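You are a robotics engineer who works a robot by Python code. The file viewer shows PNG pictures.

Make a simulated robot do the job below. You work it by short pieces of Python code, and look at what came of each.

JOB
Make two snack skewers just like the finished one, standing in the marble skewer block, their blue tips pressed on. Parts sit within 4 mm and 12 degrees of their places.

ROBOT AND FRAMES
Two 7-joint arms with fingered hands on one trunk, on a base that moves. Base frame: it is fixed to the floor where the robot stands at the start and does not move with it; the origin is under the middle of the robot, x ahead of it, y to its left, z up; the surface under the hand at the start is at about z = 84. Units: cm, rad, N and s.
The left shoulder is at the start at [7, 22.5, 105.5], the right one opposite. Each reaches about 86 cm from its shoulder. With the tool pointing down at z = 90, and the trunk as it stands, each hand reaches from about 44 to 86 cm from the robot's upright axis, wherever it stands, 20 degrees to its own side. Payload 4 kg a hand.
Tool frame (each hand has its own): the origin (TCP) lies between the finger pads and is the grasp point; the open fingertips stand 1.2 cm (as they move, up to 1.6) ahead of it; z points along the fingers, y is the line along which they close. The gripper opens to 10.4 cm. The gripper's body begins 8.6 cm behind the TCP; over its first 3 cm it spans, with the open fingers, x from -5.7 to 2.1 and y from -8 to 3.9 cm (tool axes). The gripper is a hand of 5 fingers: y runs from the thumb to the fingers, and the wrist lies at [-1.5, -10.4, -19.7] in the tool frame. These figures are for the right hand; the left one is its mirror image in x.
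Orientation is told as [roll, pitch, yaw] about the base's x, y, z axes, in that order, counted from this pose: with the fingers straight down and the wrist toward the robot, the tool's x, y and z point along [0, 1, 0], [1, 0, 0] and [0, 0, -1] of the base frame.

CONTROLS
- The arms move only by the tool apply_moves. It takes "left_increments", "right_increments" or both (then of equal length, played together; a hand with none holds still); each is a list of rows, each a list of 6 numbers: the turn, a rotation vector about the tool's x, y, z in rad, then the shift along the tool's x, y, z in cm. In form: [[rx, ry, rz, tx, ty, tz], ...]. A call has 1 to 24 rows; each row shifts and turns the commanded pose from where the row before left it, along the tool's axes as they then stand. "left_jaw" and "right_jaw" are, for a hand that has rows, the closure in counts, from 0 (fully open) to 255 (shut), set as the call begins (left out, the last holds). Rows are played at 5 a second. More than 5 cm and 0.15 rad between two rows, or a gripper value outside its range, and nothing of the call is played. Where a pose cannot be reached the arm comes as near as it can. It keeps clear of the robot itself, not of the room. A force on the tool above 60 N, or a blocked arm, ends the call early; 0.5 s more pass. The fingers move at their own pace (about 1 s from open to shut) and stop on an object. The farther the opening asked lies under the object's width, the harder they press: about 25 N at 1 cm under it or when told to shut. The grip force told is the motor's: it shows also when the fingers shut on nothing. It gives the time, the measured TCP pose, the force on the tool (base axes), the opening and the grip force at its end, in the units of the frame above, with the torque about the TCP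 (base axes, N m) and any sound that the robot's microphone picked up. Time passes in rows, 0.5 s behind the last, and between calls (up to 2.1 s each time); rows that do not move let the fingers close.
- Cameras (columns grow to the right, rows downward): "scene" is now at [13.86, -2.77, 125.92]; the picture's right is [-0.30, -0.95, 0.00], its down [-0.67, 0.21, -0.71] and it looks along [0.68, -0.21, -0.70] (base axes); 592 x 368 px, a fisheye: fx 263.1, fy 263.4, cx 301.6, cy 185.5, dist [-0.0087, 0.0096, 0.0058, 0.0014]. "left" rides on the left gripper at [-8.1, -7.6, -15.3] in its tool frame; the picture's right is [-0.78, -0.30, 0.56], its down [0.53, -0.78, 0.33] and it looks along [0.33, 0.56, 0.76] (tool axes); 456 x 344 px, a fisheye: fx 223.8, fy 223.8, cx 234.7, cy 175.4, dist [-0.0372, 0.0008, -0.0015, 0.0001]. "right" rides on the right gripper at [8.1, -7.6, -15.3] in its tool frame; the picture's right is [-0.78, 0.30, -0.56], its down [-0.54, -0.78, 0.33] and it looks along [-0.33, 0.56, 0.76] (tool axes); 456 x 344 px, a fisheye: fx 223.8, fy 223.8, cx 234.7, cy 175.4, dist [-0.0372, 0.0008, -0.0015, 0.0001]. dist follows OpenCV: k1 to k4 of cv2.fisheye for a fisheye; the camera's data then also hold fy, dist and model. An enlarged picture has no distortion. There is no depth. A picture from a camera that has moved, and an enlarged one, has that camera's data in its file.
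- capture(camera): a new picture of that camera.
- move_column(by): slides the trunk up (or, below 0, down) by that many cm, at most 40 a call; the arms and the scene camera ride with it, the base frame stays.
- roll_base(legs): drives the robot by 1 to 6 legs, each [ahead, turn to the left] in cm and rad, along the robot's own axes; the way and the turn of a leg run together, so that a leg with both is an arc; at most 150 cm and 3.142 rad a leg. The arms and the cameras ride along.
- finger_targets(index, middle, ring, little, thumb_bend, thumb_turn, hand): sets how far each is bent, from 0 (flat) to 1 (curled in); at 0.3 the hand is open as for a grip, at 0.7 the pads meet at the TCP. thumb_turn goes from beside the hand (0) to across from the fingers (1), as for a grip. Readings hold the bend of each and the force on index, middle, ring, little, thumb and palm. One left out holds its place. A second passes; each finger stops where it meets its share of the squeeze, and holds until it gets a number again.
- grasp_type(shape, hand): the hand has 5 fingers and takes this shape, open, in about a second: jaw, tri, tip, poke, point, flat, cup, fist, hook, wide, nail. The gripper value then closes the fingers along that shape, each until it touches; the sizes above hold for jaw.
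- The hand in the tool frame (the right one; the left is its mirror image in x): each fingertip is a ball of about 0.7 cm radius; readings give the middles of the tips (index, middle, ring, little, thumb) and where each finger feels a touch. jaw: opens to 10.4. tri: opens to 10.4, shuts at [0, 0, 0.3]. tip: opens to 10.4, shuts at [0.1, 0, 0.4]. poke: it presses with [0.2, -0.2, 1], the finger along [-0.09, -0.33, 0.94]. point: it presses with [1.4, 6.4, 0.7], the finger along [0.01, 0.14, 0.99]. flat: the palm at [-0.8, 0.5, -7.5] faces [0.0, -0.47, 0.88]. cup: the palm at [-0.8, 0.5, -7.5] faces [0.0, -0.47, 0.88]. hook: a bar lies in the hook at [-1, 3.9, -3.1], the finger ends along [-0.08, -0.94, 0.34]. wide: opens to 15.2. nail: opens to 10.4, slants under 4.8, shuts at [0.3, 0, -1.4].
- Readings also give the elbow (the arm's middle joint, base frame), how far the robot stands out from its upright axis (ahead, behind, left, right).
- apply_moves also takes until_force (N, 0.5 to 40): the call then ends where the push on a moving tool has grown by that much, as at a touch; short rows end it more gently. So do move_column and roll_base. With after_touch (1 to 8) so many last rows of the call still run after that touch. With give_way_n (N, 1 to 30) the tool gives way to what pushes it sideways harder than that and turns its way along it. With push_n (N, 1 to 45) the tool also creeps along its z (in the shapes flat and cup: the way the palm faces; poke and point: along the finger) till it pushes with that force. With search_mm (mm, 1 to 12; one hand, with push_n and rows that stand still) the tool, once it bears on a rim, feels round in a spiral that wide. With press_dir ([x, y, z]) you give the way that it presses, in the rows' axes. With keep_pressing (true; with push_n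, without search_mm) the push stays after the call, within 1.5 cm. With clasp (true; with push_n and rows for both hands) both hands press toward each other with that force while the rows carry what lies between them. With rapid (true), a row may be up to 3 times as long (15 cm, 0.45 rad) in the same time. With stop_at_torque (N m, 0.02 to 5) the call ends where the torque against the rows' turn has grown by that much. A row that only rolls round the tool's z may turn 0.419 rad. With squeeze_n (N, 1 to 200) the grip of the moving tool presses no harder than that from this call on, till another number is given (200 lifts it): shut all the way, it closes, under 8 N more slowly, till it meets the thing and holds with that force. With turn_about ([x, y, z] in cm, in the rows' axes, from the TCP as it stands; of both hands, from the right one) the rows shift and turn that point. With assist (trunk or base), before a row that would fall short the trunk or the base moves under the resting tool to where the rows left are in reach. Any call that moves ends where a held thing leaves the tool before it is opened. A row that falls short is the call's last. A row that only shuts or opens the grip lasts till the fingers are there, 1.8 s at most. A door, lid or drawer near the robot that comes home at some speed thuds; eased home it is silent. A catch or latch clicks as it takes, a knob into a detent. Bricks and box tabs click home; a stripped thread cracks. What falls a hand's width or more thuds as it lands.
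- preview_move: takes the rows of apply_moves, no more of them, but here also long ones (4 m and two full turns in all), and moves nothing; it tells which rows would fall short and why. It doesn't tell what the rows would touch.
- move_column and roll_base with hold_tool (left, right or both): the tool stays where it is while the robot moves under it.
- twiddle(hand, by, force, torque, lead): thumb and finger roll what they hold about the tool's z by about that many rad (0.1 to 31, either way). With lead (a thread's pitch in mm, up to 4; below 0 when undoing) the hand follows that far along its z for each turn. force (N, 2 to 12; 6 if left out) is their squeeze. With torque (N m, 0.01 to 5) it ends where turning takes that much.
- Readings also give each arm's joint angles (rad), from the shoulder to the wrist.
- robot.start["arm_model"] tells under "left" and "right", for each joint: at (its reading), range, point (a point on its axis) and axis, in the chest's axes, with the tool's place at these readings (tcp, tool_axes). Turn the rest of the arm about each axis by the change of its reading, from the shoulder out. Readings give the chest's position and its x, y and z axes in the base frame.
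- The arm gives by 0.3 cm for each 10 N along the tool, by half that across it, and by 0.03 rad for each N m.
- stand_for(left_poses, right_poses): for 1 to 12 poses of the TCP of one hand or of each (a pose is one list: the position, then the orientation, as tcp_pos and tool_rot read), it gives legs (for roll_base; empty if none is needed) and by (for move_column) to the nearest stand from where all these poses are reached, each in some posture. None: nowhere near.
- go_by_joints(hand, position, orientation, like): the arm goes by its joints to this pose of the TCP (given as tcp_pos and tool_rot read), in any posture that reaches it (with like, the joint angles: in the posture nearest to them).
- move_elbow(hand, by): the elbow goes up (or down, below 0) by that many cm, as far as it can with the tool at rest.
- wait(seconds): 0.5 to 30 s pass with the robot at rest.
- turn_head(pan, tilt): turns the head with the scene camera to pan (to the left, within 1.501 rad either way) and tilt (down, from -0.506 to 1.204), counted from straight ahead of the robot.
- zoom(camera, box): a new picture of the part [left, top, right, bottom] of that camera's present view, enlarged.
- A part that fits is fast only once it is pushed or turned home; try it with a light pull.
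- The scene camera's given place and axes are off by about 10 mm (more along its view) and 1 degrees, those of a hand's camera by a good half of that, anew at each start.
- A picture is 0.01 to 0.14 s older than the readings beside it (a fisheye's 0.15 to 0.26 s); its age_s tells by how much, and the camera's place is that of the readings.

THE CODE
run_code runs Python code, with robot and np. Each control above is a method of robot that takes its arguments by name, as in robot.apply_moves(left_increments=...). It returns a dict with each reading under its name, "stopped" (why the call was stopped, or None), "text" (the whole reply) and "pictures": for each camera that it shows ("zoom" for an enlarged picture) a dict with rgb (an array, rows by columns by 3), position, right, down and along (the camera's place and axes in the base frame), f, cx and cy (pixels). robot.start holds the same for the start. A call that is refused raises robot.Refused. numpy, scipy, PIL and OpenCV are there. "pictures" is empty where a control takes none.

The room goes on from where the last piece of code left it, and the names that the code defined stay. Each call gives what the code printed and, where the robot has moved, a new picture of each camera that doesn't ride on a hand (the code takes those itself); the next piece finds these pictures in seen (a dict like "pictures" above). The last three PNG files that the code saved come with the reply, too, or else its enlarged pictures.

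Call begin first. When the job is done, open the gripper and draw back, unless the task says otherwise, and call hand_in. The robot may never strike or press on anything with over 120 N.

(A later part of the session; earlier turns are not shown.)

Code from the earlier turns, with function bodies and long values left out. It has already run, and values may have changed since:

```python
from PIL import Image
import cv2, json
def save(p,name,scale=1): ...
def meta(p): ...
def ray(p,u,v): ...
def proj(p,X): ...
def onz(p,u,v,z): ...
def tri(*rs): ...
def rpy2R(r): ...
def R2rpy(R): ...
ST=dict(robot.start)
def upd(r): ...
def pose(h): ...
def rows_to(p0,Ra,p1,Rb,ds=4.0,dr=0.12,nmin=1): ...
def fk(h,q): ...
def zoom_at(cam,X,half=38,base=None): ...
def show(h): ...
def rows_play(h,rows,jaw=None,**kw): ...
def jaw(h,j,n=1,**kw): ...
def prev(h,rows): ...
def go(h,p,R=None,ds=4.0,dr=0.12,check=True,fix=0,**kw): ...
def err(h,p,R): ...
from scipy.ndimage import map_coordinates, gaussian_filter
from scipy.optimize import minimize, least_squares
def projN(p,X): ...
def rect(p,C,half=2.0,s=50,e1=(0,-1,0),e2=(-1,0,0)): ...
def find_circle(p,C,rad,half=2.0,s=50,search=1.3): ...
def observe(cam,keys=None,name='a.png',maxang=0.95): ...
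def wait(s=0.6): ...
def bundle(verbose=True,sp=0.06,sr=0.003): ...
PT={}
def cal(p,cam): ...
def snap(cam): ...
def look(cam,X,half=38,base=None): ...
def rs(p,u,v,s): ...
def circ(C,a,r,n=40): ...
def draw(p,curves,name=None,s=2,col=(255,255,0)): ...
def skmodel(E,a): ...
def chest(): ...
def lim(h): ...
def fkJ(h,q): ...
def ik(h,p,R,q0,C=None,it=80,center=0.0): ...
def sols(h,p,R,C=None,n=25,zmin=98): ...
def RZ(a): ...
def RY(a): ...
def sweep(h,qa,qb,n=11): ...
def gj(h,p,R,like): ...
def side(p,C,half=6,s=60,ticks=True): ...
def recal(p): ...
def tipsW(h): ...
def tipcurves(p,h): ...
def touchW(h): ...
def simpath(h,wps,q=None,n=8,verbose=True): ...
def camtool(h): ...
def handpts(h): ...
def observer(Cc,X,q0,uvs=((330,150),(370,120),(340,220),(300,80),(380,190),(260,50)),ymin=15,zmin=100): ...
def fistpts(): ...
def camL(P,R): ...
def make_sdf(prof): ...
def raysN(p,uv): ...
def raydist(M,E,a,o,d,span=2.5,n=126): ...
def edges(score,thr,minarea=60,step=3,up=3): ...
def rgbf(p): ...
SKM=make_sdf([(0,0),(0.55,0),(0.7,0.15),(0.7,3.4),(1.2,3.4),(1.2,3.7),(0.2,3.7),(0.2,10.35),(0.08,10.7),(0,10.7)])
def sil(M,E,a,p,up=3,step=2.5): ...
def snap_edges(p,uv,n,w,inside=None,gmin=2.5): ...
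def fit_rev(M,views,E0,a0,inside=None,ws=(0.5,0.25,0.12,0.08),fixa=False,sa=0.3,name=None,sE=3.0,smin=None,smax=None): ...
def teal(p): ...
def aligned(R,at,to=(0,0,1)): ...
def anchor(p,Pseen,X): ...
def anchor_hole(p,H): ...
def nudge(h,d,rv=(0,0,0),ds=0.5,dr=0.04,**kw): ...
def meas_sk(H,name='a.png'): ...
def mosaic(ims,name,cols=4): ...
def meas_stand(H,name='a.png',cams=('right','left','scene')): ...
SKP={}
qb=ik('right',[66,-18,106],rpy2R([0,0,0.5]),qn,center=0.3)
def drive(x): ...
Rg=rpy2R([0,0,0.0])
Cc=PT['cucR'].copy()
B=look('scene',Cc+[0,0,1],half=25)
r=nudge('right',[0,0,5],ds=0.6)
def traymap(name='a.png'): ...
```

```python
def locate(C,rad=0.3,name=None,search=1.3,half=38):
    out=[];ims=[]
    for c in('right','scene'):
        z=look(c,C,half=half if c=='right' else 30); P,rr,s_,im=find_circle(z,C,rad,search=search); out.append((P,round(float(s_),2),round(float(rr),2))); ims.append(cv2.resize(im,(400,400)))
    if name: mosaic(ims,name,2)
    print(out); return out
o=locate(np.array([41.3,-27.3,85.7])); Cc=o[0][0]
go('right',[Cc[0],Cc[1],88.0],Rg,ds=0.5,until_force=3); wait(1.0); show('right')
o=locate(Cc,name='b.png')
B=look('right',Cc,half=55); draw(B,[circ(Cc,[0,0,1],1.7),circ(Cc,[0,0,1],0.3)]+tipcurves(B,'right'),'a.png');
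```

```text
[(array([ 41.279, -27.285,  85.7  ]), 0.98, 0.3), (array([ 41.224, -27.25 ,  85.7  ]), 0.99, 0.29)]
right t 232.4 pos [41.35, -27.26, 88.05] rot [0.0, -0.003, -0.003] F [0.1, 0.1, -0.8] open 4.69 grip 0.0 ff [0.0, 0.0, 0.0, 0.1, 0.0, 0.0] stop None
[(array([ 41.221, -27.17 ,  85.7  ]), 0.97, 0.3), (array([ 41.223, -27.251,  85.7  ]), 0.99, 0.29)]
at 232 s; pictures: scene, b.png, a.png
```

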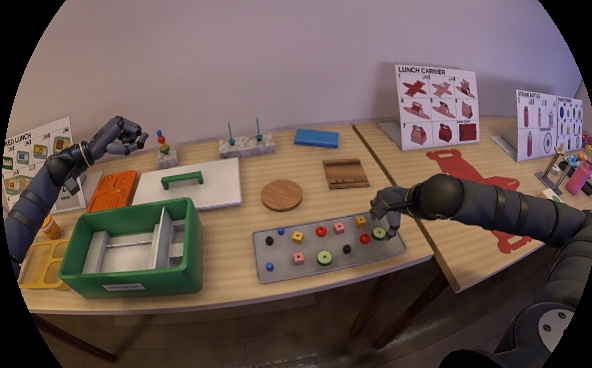

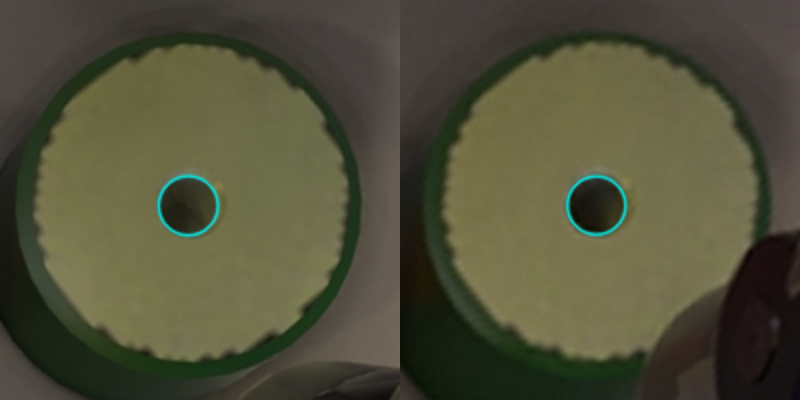

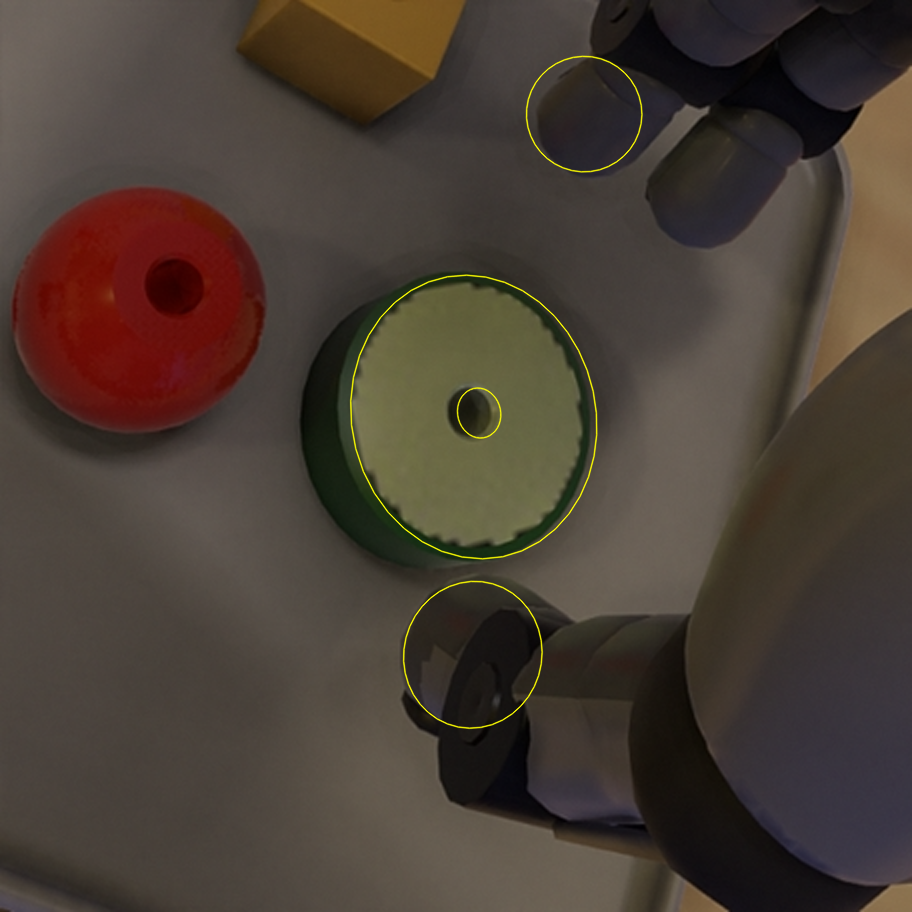

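```python
Cc=np.array([41.23,-27.23,85.7])
nudge('right',[-0.08,0.03,-1.7],ds=0.25,until_force=2.5)
r=nudge('right',[0,0,-0.9],ds=0.1,until_force=2.0); wait(0.8); show('right'); print(ST['right_mean force'],ST['right_fingertips'],ST.get('right_touch'))
print(tipsW('right'))
B=look('right',Cc,half=50); draw(B,[circ(Cc,[0,0,1],1.7),circ(Cc,[0,0,1],0.3)]+tipcurves(B,'right'),'a.png');
B=look('scene',Cc+[0,0,1],half=25); draw(B,[circ(Cc,[0,0,1],1.7),circ(Cc,[0,0,1],0.3)]+tipcurves(B,'right'),'b.png',1.5);
```

```text
STOPPED stopped in row 10 (right hand): the force on the tool changed by as much as was asked; the commanded pose now lies on the row's line, as far along as the tool got
right t 237.6 pos [41.3, -27.18, 85.53] rot [0.0, -0.003, -0.003] F [0.5, 0.8, -0.1] open 4.78 grip 0.1 ff [0.1, 0.2, 0.1, 0.0, 0.3, 0.1] stop None
[0.05, -0.32, 0.65] [[0.92, 3.13, 0.45], [-0.96, 3.1, 0.38], [-2.53, -0.67, -5.53], [-3.67, -0.76, -6.0], [0.0, -3.18, 0.3]] [None, None, None, None, [0.4, -3.67, 1.2]]
[[ 44.434 -26.269  85.089]
 [ 44.398 -28.149  85.159]
 [ 40.606 -29.708  91.058]
 [ 40.511 -30.848  91.528]
 [ 38.121 -27.17   85.22 ]]
at 238 s; pictures: scene, a.png, b.png
```

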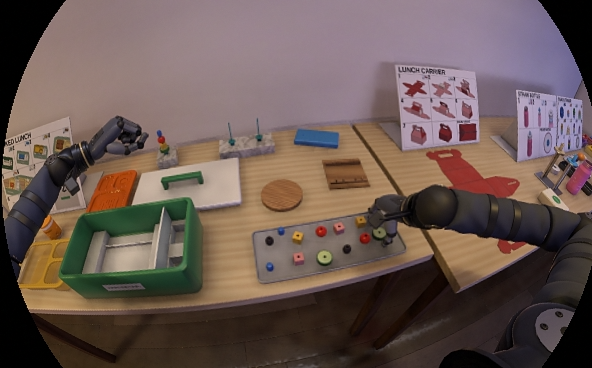

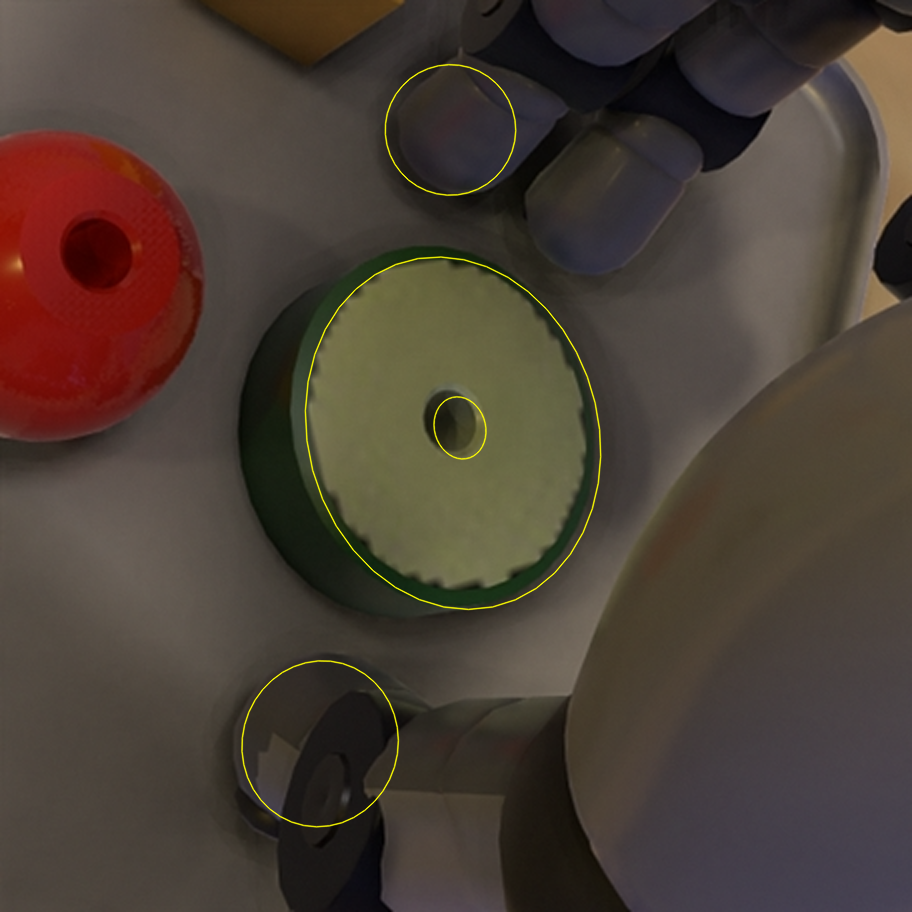

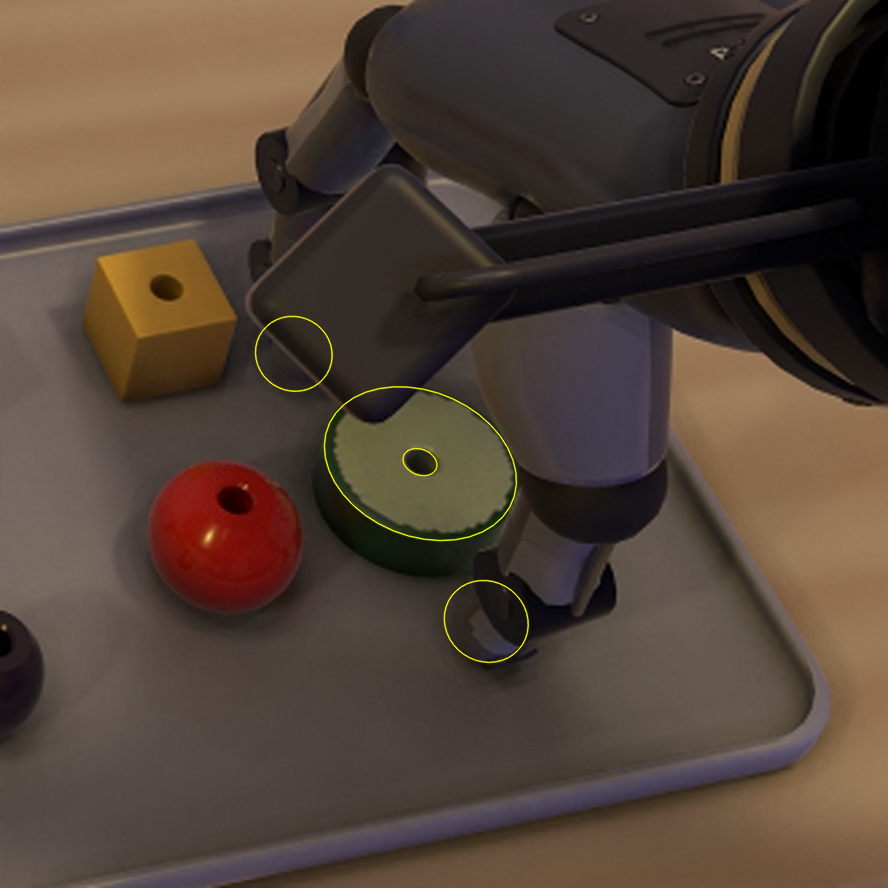

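```python
nudge('right',[0,0,0.13])
r=jaw('right',255,n=5,squeeze_n=7); wait(0.8); show('right'); print(ST['right_fingertips'],ST.get('right_touch'))
nudge('right',[0,0,2.5],ds=0.5); wait(1.0); show('right'); print(ST['right_fingertips'],ST.get('right_touch'))
p,R=pose('right')
B=look('right',p,half=45); save(B,'a.png',2)
B=look('scene',p,half=25); save(B,'b.png',1.5)
```

```text
right t 240.9 pos [41.32, -27.19, 85.66] rot [0.0, -0.003, -0.003] F [0.7, 0.0, 0.3] open 2.69 grip 6.3 ff [3.2, 2.7, 0.0, 0.1, 6.0, 0.0] stop None
[[0.9, 2.0, 0.33], [-0.91, 1.97, 0.37], [-2.48, -0.57, -6.57], [-3.66, -0.57, -6.94], [-0.09, -2.28, 0.32]] [[0.55, 1.52, 0.35], [-0.59, 1.5, 0.39], None, None, [-0.03, -1.87, 0.26]]
right t 243.3 pos [41.24, -27.13, 88.14] rot [0.0, -0.003, -0.003] F [-0.4, 0.4, 0.4] open 2.69 grip 6.3 ff [3.2, 2.8, 0.0, 0.0, 5.9, 0.0] stop None
[[0.9, 2.0, 0.33], [-0.91, 1.97, 0.37], [-2.48, -0.57, -6.57], [-3.66, -0.57, -6.94], [-0.09, -2.28, 0.32]] [[0.61, 1.58, 0.42], [-0.6, 1.45, 0.32], None, None, [0.02, -1.83, 0.27]]
at 243 s; pictures: scene, a.png, b.png
```

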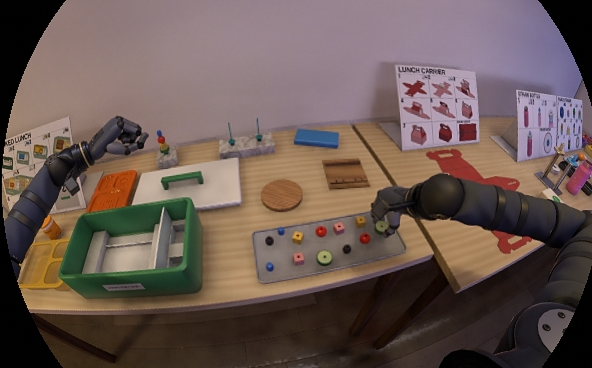

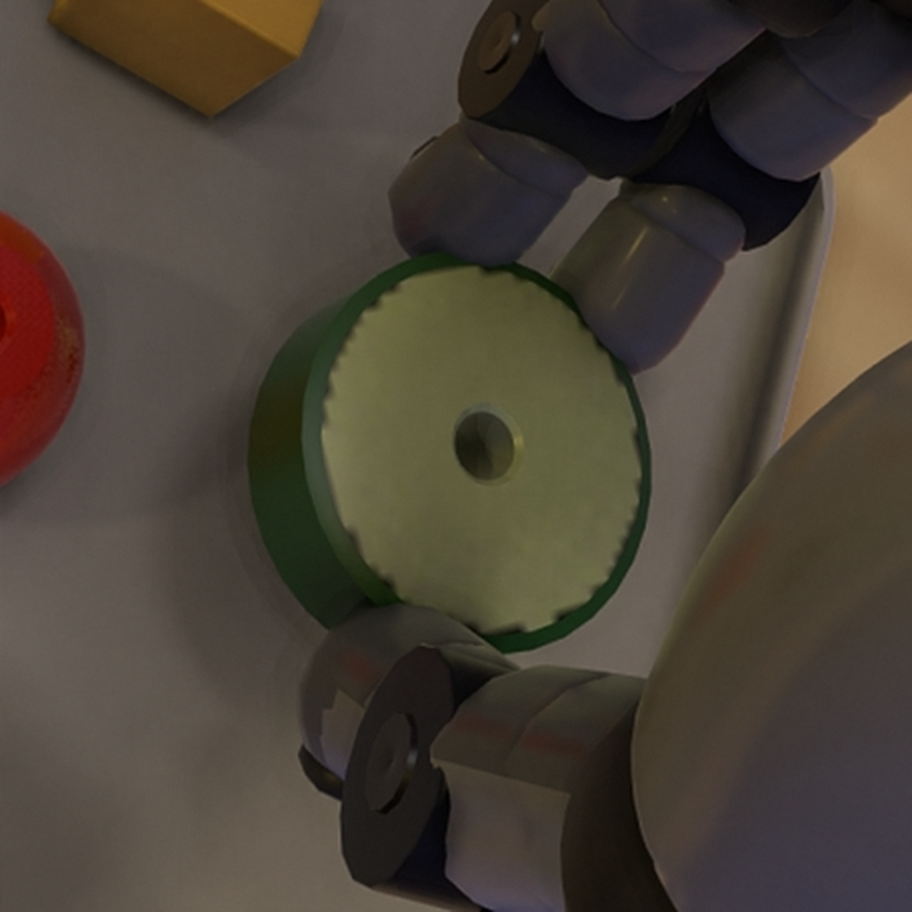

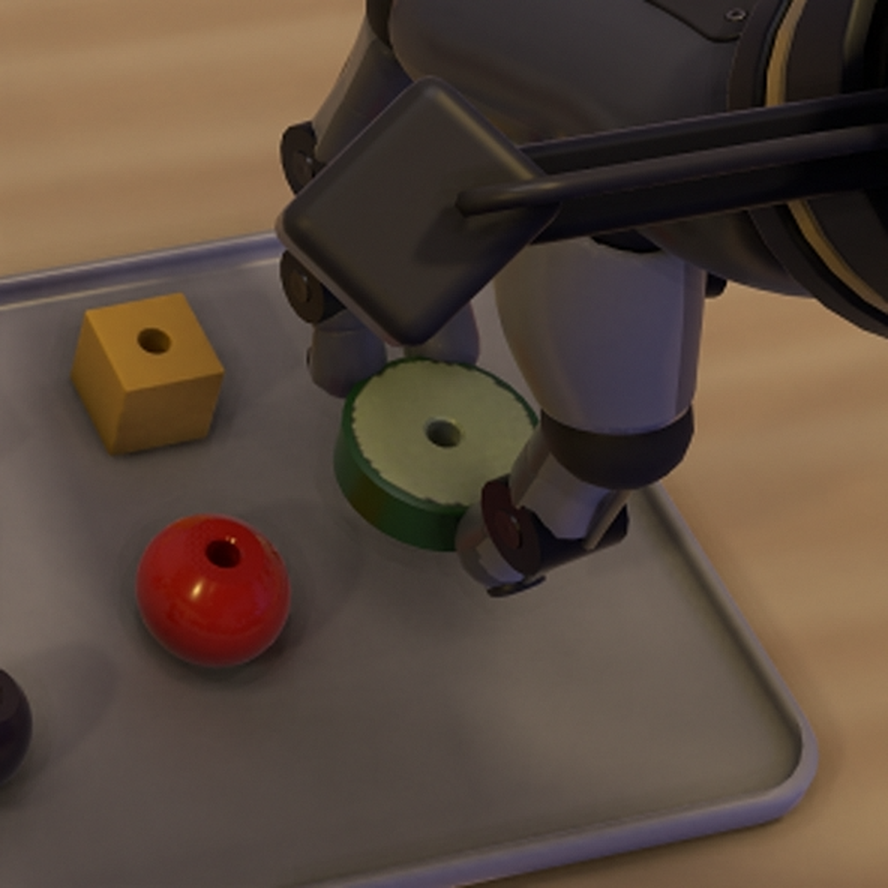

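```python
Rt=rpy2R([0,0,0.3])
def carry(R=None):
    p,_=pose('right'); go('right',[p[0]+1,p[1],96],ds=2)
    go('right',[58,-10,103],Rt if R is None else R,ds=3); drive(12); show('right')
carry()
TIP={k:SKP[k][0]+SKP[k][1]*10.7 for k in SKP}; print(TIP)
go('right',TIP['L']+[-5,-2,5],Rt,ds=3); go('right',TIP['L']+[0,0,2.6],Rt,ds=1.5); wait(1.2); show('right'); print(ST['right_joint angles'],ST['right_elbow'],ST['chest position'])
def views3(X): return [look('right',X+[0,0,-0.5],half=48),look('left',X+[0,0,-1.5],half=38),look('scene',X+[0,0,-1.5],half=24)]
V=views3(TIP['L'])
mosaic([cv2.resize(np.asarray(v['rgb']).astype(np.uint8),(600,600)) for v in V],'a.png',3)
```

```text
drive None [12.42, 0.21, -0.001] [12.31, -0.01, 114.15]
right t 248.7 pos [73.96, -9.95, 102.93] rot [-0.006, 0.002, 0.3] F [0.2, 0.7, -0.4] open 2.68 grip 6.9 ff [4.0, 3.0, 0.0, 0.0, 6.7, 0.1] stop None
{'R': array([83.428, -2.865, 95.741]), 'L': array([83.084,  6.202, 95.686])}
right t 252.7 pos [83.12, 6.27, 98.34] rot [-0.001, -0.003, 0.3] F [0.3, -0.9, -0.2] open 2.67 grip 6.6 ff [4.3, 2.8, 0.1, 0.0, 6.9, 0.1] stop None
[1.531, -0.016, -1.293, 0.869, 1.005, -1.203, 0.592] [51.92, -20.27, 112.83] [12.06, -0.06, 113.6]
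at 253 s; pictures: scene, a.png
```

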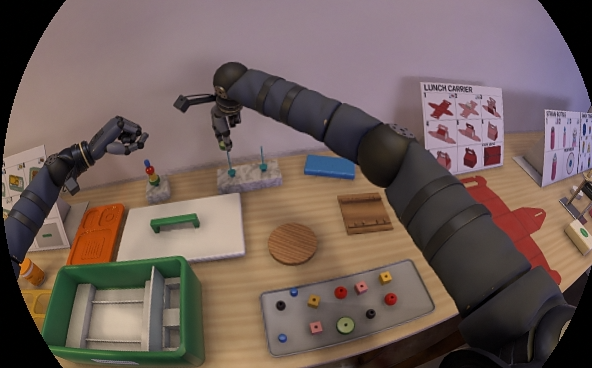

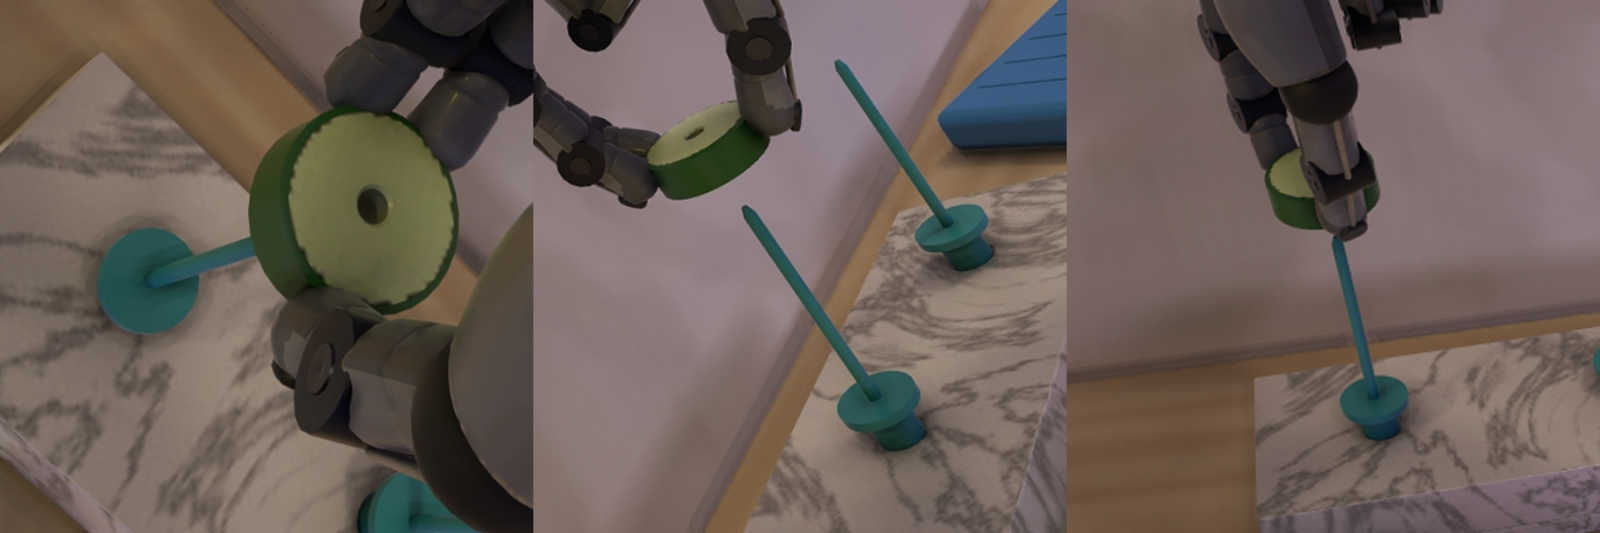

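```python
def anchor_sk(p,E,a,smin=2.7,ws=(0.35,0.2,0.08)):
    n=E+a*7-p['position']; n/=np.linalg.norm(n); e1=np.cross(n,[0,0,1.]); e1/=np.linalg.norm(e1); e2=np.cross(n,e1); x=np.zeros(2)
    for w in ws:
        Ec=E+x[0]*e1+x[1]*e2; sc=p['f']/((E+a*7-p['position'])@p['along']); uv,nn=sil(SKM,Ec,a,p); uv=snap_edges(p,uv,nn,max(2.5,w*sc),teal); d=raysN(p,uv)
        wv=p['position']-Ec; dp=d-(d@a)[:,None]*a; s_=wv@a+(-(dp@(wv-(wv@a)*a))/(dp*dp).sum(1))*(d@a)
        rr=np.linalg.norm(wv+(-(dp@(wv-(wv@a)*a))/(dp*dp).sum(1))[:,None]*d-s_[:,None]*a,axis=1)
        d=d[s_>smin]
        if len(d)<8: print('no skewer edges in',p['cam']); return p,x,0
        res=lambda x:np.r_[raydist(SKM,E+x[0]*e1+x[1]*e2,a,p['position'],d),x*0.02/0.15]
        x=least_squares(res,x,loss='cauchy',f_scale=max(0.025,w/3),jac=lambda x:np.stack([(res(x+dx)-res(x-dx))/(2*dx.sum()) for dx in np.eye(2)*4e-3],1),max_nfev=15).x
    q=dict(p); q['position']=p['position']-x[0]*e1-x[1]*e2
    return q,x,int((np.abs(res(x)[:-2])<0.04).sum())
def green(p):
    r,g,b=rgbf(p).transpose(2,0,1); return np.minimum((g-b)/(g+b+8)-0.1,(g-r)/(g+r+8)+0.02)
CUC=make_sdf([(0,0),(1.62,0),(1.7,0.08),(1.7,1.12),(1.62,1.2),(0,1.2)])
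UP=np.array([0,0,1.])
def meas_part(k,M,inside,E0,a0=UP,smin=2.7,name='a.png',V=None,**kw):
    V=V or views3(TIP[k]); W=[]
    for v in V:
        q,x,n=anchor_sk(v,*SKP[k],smin=smin); W.append(q); print('  anchor',v['cam'],x,n)
    E,a,q=fit_rev(M,W,E0,a0,inside,name=name,**kw); print('part bottom - tip',E-TIP[k],'axis',a,q); return E,a,W
p,R=pose('right')
E,a,W=meas_part('L',CUC,green,p+R@np.array([0,-0.15,1.25]),V=V)
print(R.T@(E-p))
top=E+a*1.2
for w in W[:2]: print(find_circle(w,top,0.3,search=0.6)[0]-top)
```

```text
anchor right [-0.061 -0.043] 98
  anchor left [0.03  0.242] 185
  anchor scene [0.011 0.003] 190
part bottom - tip [-0.178  0.072  1.436] axis [ 0.076 -0.039  0.996] [(80, 161, 0.025), (56, 67, -0.002), (53, 67, 0.007)]
[ 0.067 -0.207  1.217]
[0.043 0.006 0.   ]
[ 0.144 -0.104  0.   ]
at 253 s; pictures: a.png
```

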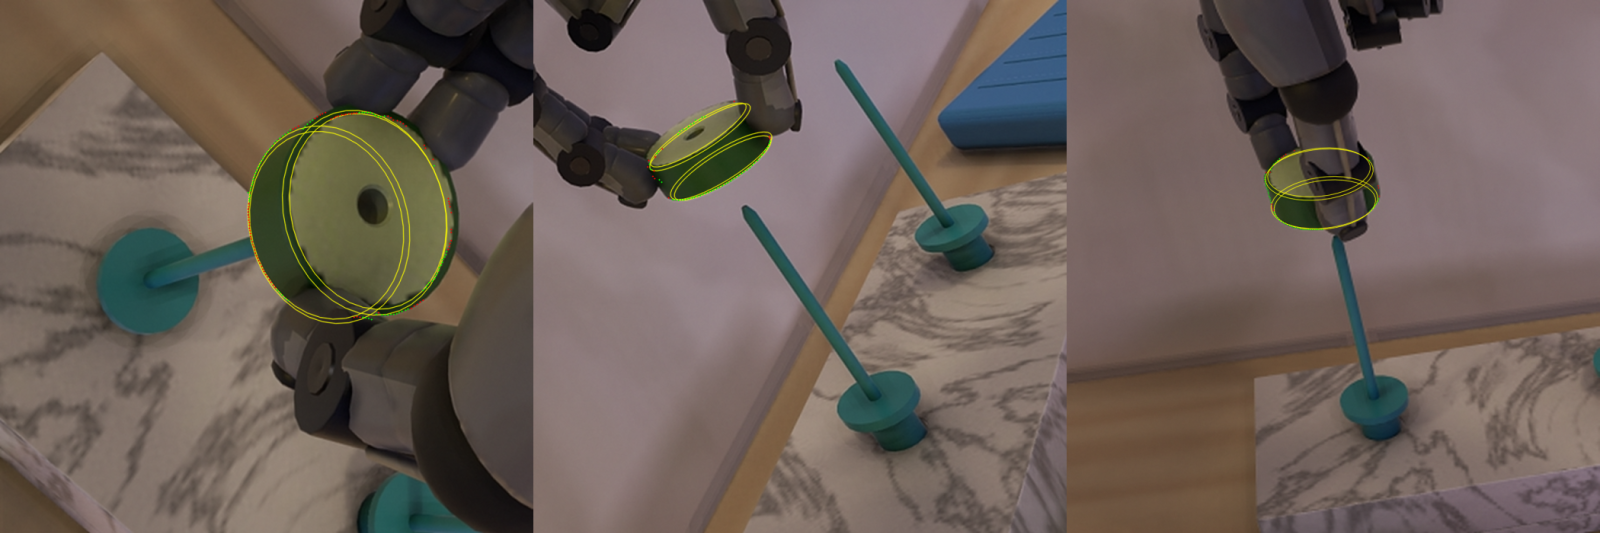

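```python
def snap_edges(p,uv,n,w,inside=None,gmin=2.5):
    I=rgbf(p); ts=np.arange(-w-1,w+1.01,0.25); X=uv[:,None,:]+ts[None,:,None]*n[:,None,:]
    C=np.stack([map_coordinates(I[...,c],[X[...,1],X[...,0]],order=1,mode='nearest') for c in range(3)],-1)
    g=np.linalg.norm(C[:,8:]-C[:,:-8],axis=-1)/2; tt=ts[4:-4]
    if inside is not None:
        S=inside(p); Xm=X[:,4:-4]; A=Xm+2.5*n[:,None,:]; B=Xm-2.5*n[:,None,:]
        ia=map_coordinates(S,[A[...,1],A[...,0]],order=1,mode='nearest')>0; ib=map_coordinates(S,[B[...,1],B[...,0]],order=1,mode='nearest')>0
        valid=ia^ib
    else: valid=np.ones(g.shape,bool)
    gs=g*valid*np.exp(-0.5*(tt/(w*0.9))**2); k=gs.argmax(1); i=np.arange(len(uv))
    wgt=np.where((np.abs(tt[None]-tt[k][:,None])<=1.25),np.maximum(g-0.7*g[i,k][:,None],0),0); t=(wgt*tt).sum(1)/np.maximum(wgt.sum(1),1e-9)
    ok=(g[i,k]>gmin)&(k>0)&(k<len(tt)-1)&valid[i,k]
    return (uv+t[:,None]*n)[ok]
def green(p):
    r,g,b=rgbf(p).transpose(2,0,1); return np.minimum((g-b)/(g+b+8)-0.09,(g-r)/(g+r+8)+0.06)
CUC=make_sdf([(0,0),(1.7,0),(1.7,1.2),(0,1.2)])
E,a,W=meas_part('L',CUC,green,E,V=V)
def holetri(W,top,search=0.6):
    rs_=[]
    for w in W:
        P,rr,s_,im=find_circle(w,top,0.3,search=search); d=P-w['position']; rs_.append((w['position'],d/np.linalg.norm(d))); print('  hole',w['cam'],P-top,round(rr,2),round(s_,2))
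    return tri(*rs_)
X,e=holetri(W[:2],E+a*1.2); print('hole top - tip',X-TIP['L'],e)
```

```text
anchor right [-0.062 -0.045] 96
  anchor left [0.03  0.242] 185
  anchor scene [0.011 0.003] 190
part bottom - tip [-0.064  0.025  1.512] axis [0.036 0.017 0.999] [(110, 201, 0.029), (85, 96, -0.0), (63, 83, 0.013)]
  hole right [-0.073  0.013  0.   ] 0.3 0.99
  hole left [-0.08   0.073  0.   ] 0.25 0.94
hole top - tip [-0.065  0.055  2.684] [0.013, 0.013]
at 253 s; pictures: a.png
```

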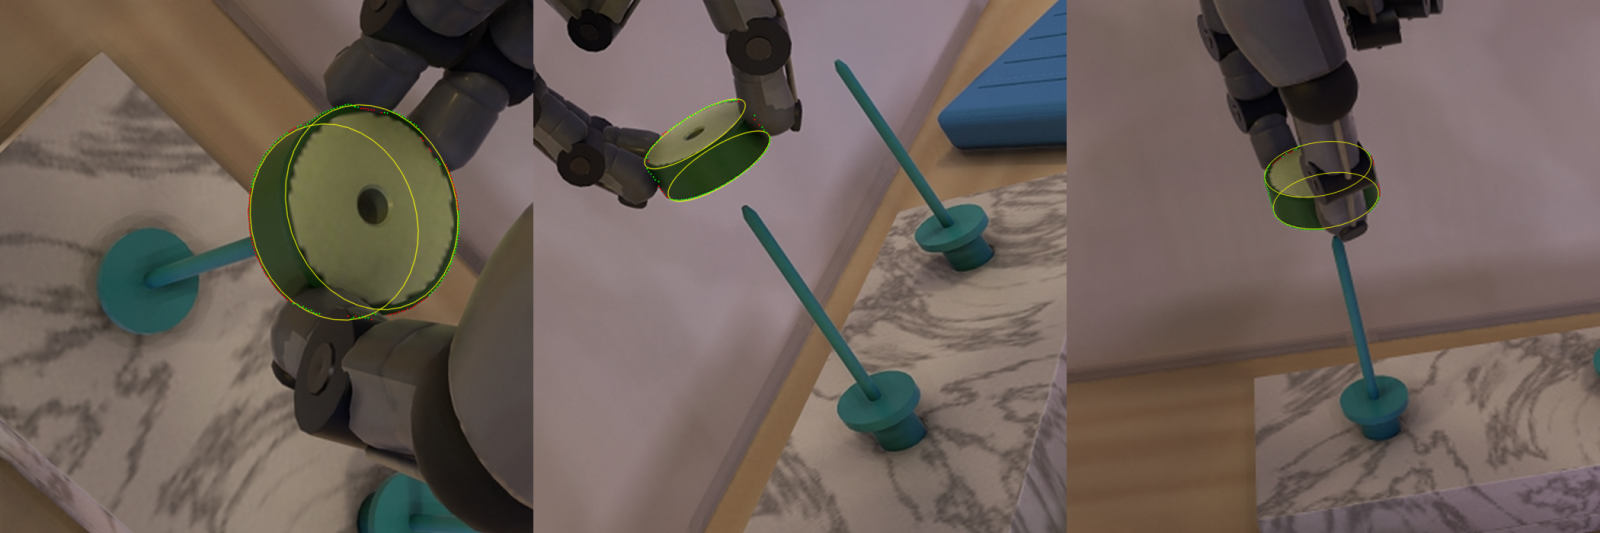

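```python
CUC=make_sdf([(0,0),(1.72,0),(1.72,1.22),(0,1.22)])
p,R=pose('right'); Et=R.T@(E-p)
nudge('right',[0.06,-0.04,-1.1],ds=0.4); wait(1.0)
p,R=pose('right'); E,a,W=meas_part('L',CUC,green,p+R@Et,sa=0.05); X,e=holetri(W[:2],E+a*1.2); print('hole top - tip',X-TIP['L'],e)
off=((E+X)/2-TIP['L'])[:2]
if np.linalg.norm(off)<0.15:
    nudge('right',np.r_[-off*0.8,0]); r=nudge('right',[0,0,-2.2],ds=0.15,until_force=2.0); wait(0.8); show('right'); print(ST['right_mean force'],ST['right_touch'])
    V=views3(TIP['L']); mosaic([cv2.resize(np.asarray(v['rgb']).astype(np.uint8),(600,600)) for v in V],'b.png',3)
```

```text
anchor right [-0.08   0.003] 90
  anchor left [0.026 0.255] 177
  anchor scene [0.01  0.007] 172
part bottom - tip [-0.032 -0.087  0.371] axis [0.085 0.016 0.996] [(140, 202, 0.005), (60, 93, 0.001), (73, 78, 0.001)]
  hole right [-0.072  0.021  0.   ] 0.29 0.99
  hole left [-0.025  0.014  0.   ] 0.26 0.95
hole top - tip [ 0.012 -0.037  1.572] [0.017, 0.017]
right t 259.2 pos [83.18, 6.19, 95.05] rot [-0.001, -0.003, 0.3] F [-0.3, 0.7, 1.0] open 2.73 grip 6.9 ff [3.6, 3.8, 0.1, 0.0, 6.9, 0.1] stop None
[-0.14, -0.01, -0.04] [[0.76, 1.64, 0.36], [-0.62, 1.49, 0.36], None, None, [-0.06, -1.66, 0.31]]
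at 259 s; pictures: scene, a.png, b.png
```

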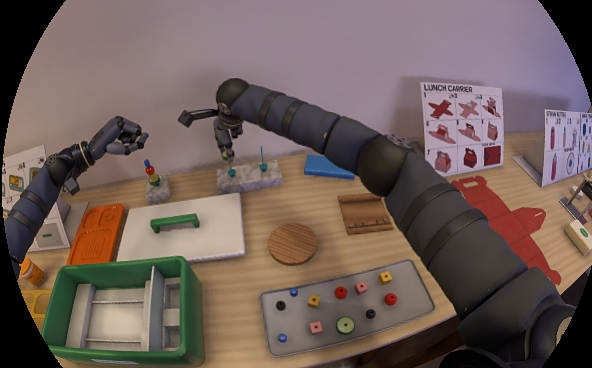

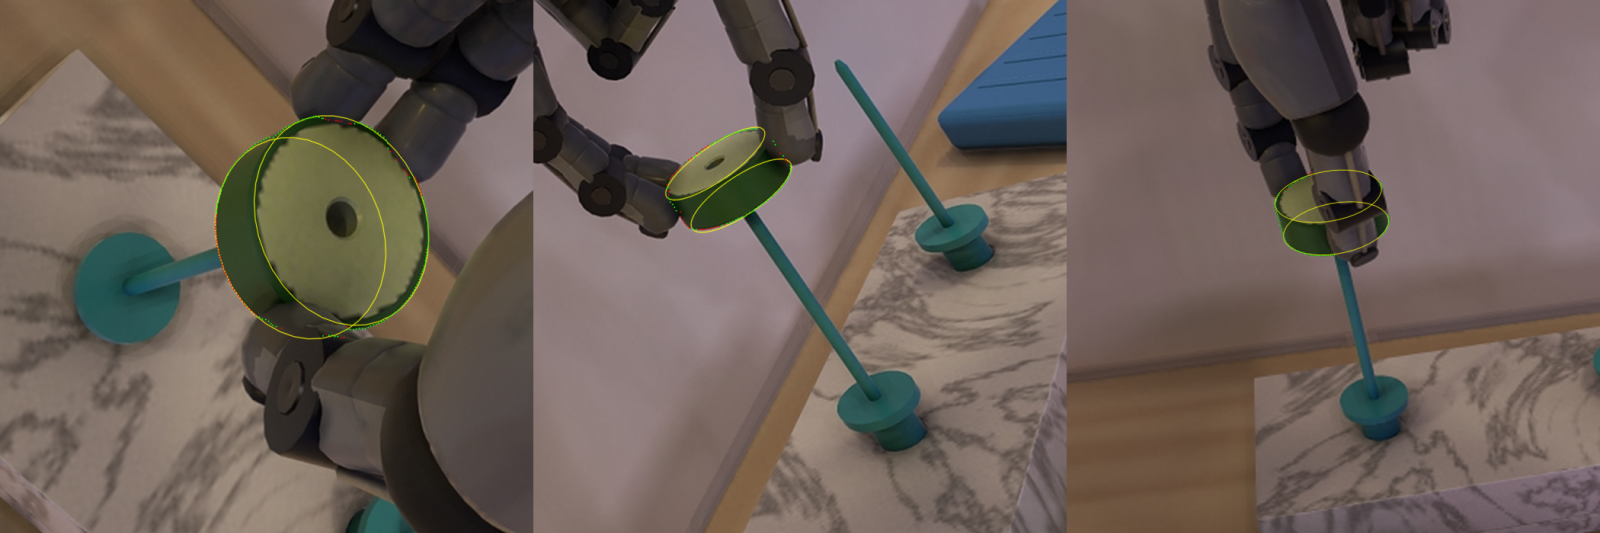

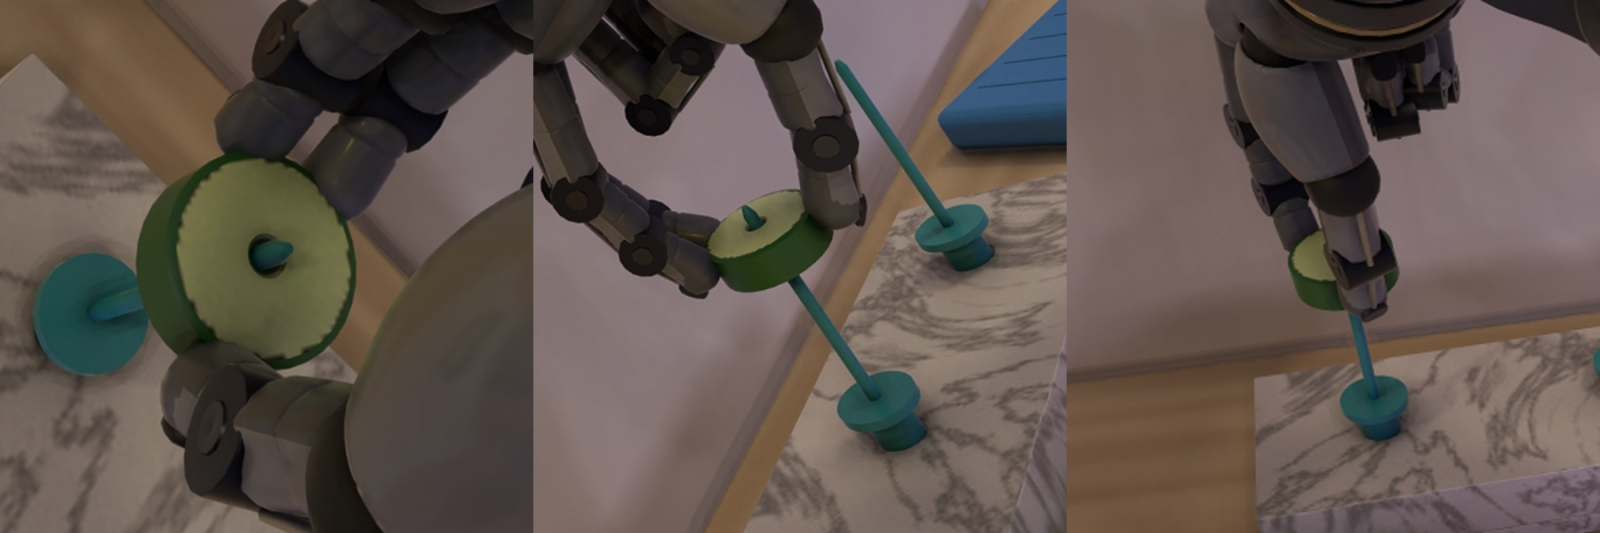

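```python
r=nudge('right',[0,0,-4.7],ds=0.3,until_force=2.5); show('right')
if not r['stopped']: r=nudge('right',[0,0,-0.6],ds=0.1,until_force=2.0)
wait(0.8); show('right'); print(ST['right_mean force'],ST['right_touch'])
p,R=pose('right'); print('bottom - tip',p+R@Et-TIP['L'])
V=views3(TIP['L']+[0,0,-2]); mosaic([cv2.resize(np.asarray(v['rgb']).astype(np.uint8),(600,600)) for v in V],'b.png',3)
```

```text
right t 262.8 pos [83.08, 6.15, 90.34] rot [-0.001, -0.003, 0.3] F [0.1, 0.2, -1.3] open 2.68 grip 6.9 ff [3.6, 3.2, 0.0, 0.1, 6.1, 0.0] stop None
right t 265.2 pos [83.11, 6.18, 89.82] rot [0.0, -0.006, 0.3] F [0.4, -1.5, 0.2] open 2.68 grip 7.8 ff [3.6, 3.2, 0.0, 0.0, 6.0, 0.0] stop None
[-0.01, -0.11, 0.25] [[0.61, 1.54, 0.43], [-0.69, 1.55, 0.37], None, None, [-0.01, -1.67, 0.31]]
bottom - tip [-0.071 -0.063 -7.008]
at 265 s; pictures: scene, b.png
```

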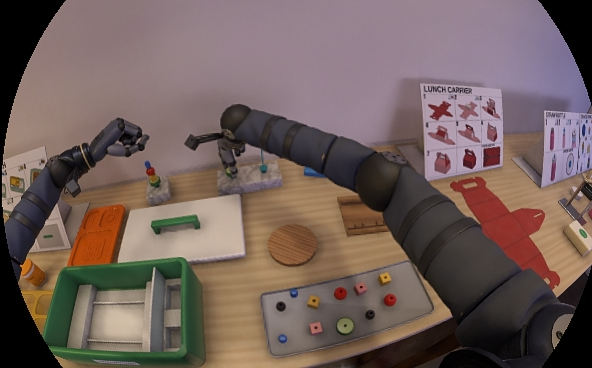

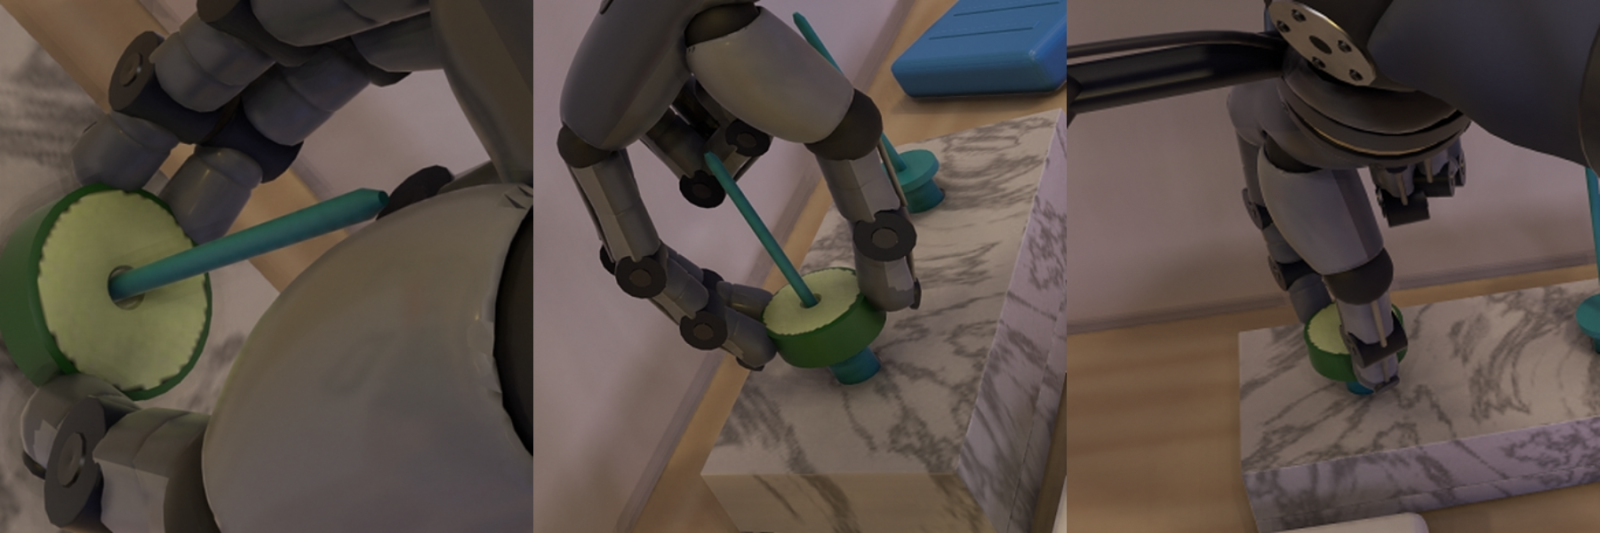

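```python
def release(j,up=101):
    jaw('right',j,n=3); show('right'); p,R=pose('right')
    nudge('right',[0,0,2.0],ds=0.5,until_force=3); nudge('right',[0,0,up-p[2]-2.0],ds=1.2,until_force=3)
def stackview(name='a.png',ks=('L','R')):
    ims=[]
    for k in ks:
        C=np.array([TIP[k][0],TIP[k][1],92.5])
        for c,h in(('left',42),('scene',28)):
            ims.append(side(look(c,C,half=h),C,half=6,s=50)[:,140-140:460].copy())
    mosaic(ims,name,len(ims))
def away():
    go('right',[74,-10,104],Rt,ds=3); wait(1.0)
release(135); away(); stackview()
drive(-4)
Cc=PT['cucL'].copy(); Rg=rpy2R([0,0,0.85]); jaw('right',138)
go('right',[44,-12,97],Rg,ds=3); go('right',[Cc[0],Cc[1],91],Rg,ds=1.5); wait(1.0); show('right'); print(ST['right_joint angles'],ST['right_elbow'])
o=locate(Cc,name='b.png')
```

```text
right t 267.0 pos [83.05, 6.27, 89.81] rot [-0.002, -0.006, 0.3] F [-0.7, 1.0, -0.6] open 4.87 grip 0.0 ff [0.1, 0.0, 0.0, 0.0, 0.1, 0.1] stop None
drive None [-3.71, -0.08, -0.002] [-4.25, -0.04, 114.39]
right t 282.1 pos [37.86, -12.8, 91.05] rot [-0.001, 0.006, 0.855] F [-0.5, 0.0, 0.4] open 4.75 grip 0.0 ff [0.1, 0.0, 0.0, 0.1, 0.1, 0.1] stop None
[1.108, 1.026, -1.159, 2.32, 1.161, -1.14, 0.407] [19.99, -49.85, 106.28]
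[(array([ 37.707, -12.606,  85.72 ]), 0.99, 0.29), (array([ 37.777, -12.72 ,  85.72 ]), 0.99, 0.29)]
at 282 s; pictures: scene, a.png, b.png
```

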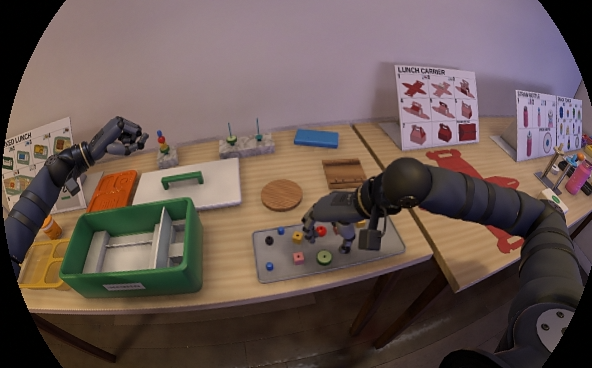

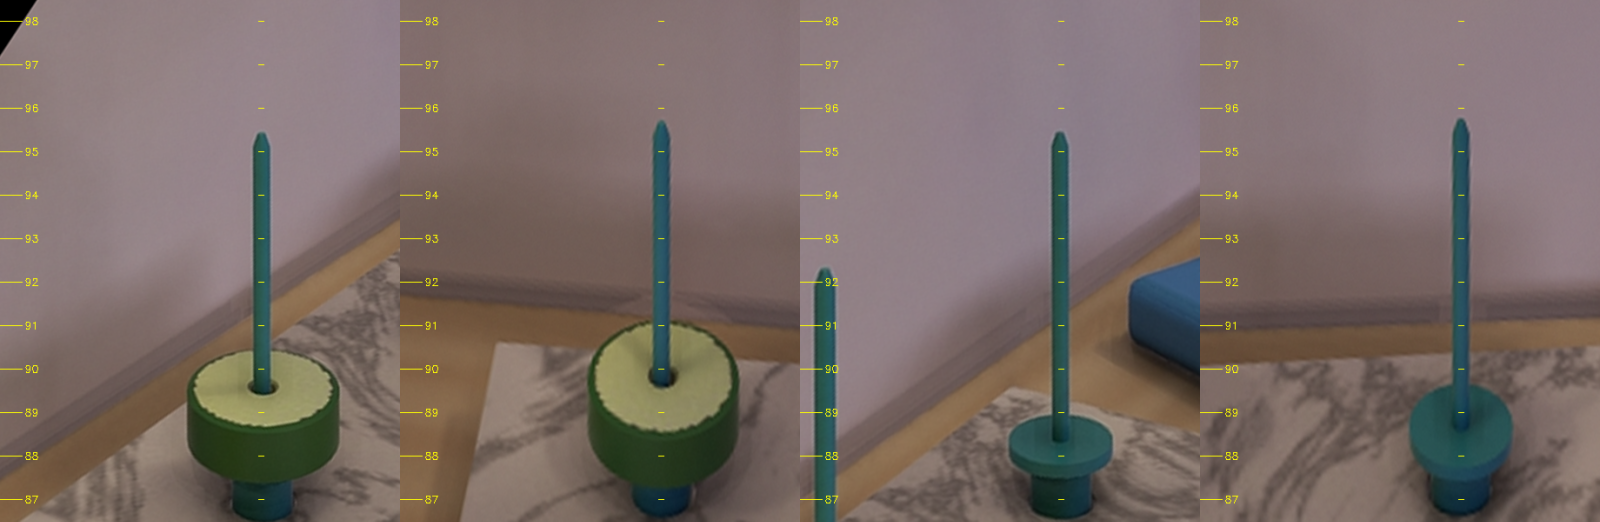

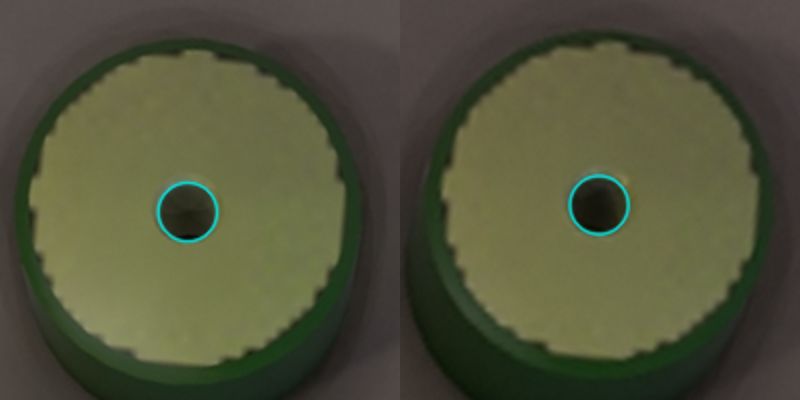

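```python
def approach(Cc,Rg,zf,off=(0,0),rad=0.3,ztop=None,loc=None,zh=2.4):
    o3=Rg@np.array([off[0],off[1],0.]); tgt=np.array([Cc[0],Cc[1],zf])-o3
    go('right',tgt+[0,0,zh],Rg,ds=0.5,until_force=3); wait(1.0)
    C2=loc(Cc) if loc else find_circle(look('right',Cc),Cc,rad)[0]
    print('seen',C2,'shift',C2-Cc)
    assert np.linalg.norm((C2-Cc)[:2])<0.4,'moved'
    p,R=pose('right'); tgt=np.array([C2[0],C2[1],zf])-o3
    nudge('right',np.r_[(tgt-p)[:2],0]); r=nudge('right',[0,0,zf-p[2]],ds=0.2,until_force=2.0); wait(0.8); show('right'); print(ST['right_mean force'],ST.get('right_touch'))
    B=look('right',Cc,half=50); draw(B,[circ(C2,UP,rad)]+tipcurves(B,'right'),'a.png'); return C2
jaw('right',149); print(ST['right_opening'])
Cc=np.array([37.77,-12.7,85.58]); C2=approach(Cc,Rg,85.68,off=(0,-0.05))
B=look('scene',Cc+[0,0,1],half=30); save(B,'b.png',1.5)
```

```text
4.17
seen [ 38.022 -12.645  85.58 ] shift [0.252 0.055 0.   ]
right t 289.7 pos [37.82, -12.49, 85.76] rot [0.004, -0.002, 0.846] F [-0.8, 0.3, -0.3] open 4.29 grip 0.0 ff [0.0, 0.0, 0.1, 0.0, 0.0, 0.0] stop None
[-0.02, 0.16, 0.07] [[0.61, 1.54, 0.43], [-0.69, 1.55, 0.37], None, None, [-0.01, -1.67, 0.31]]
at 290 s; pictures: scene, a.png, b.png
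```

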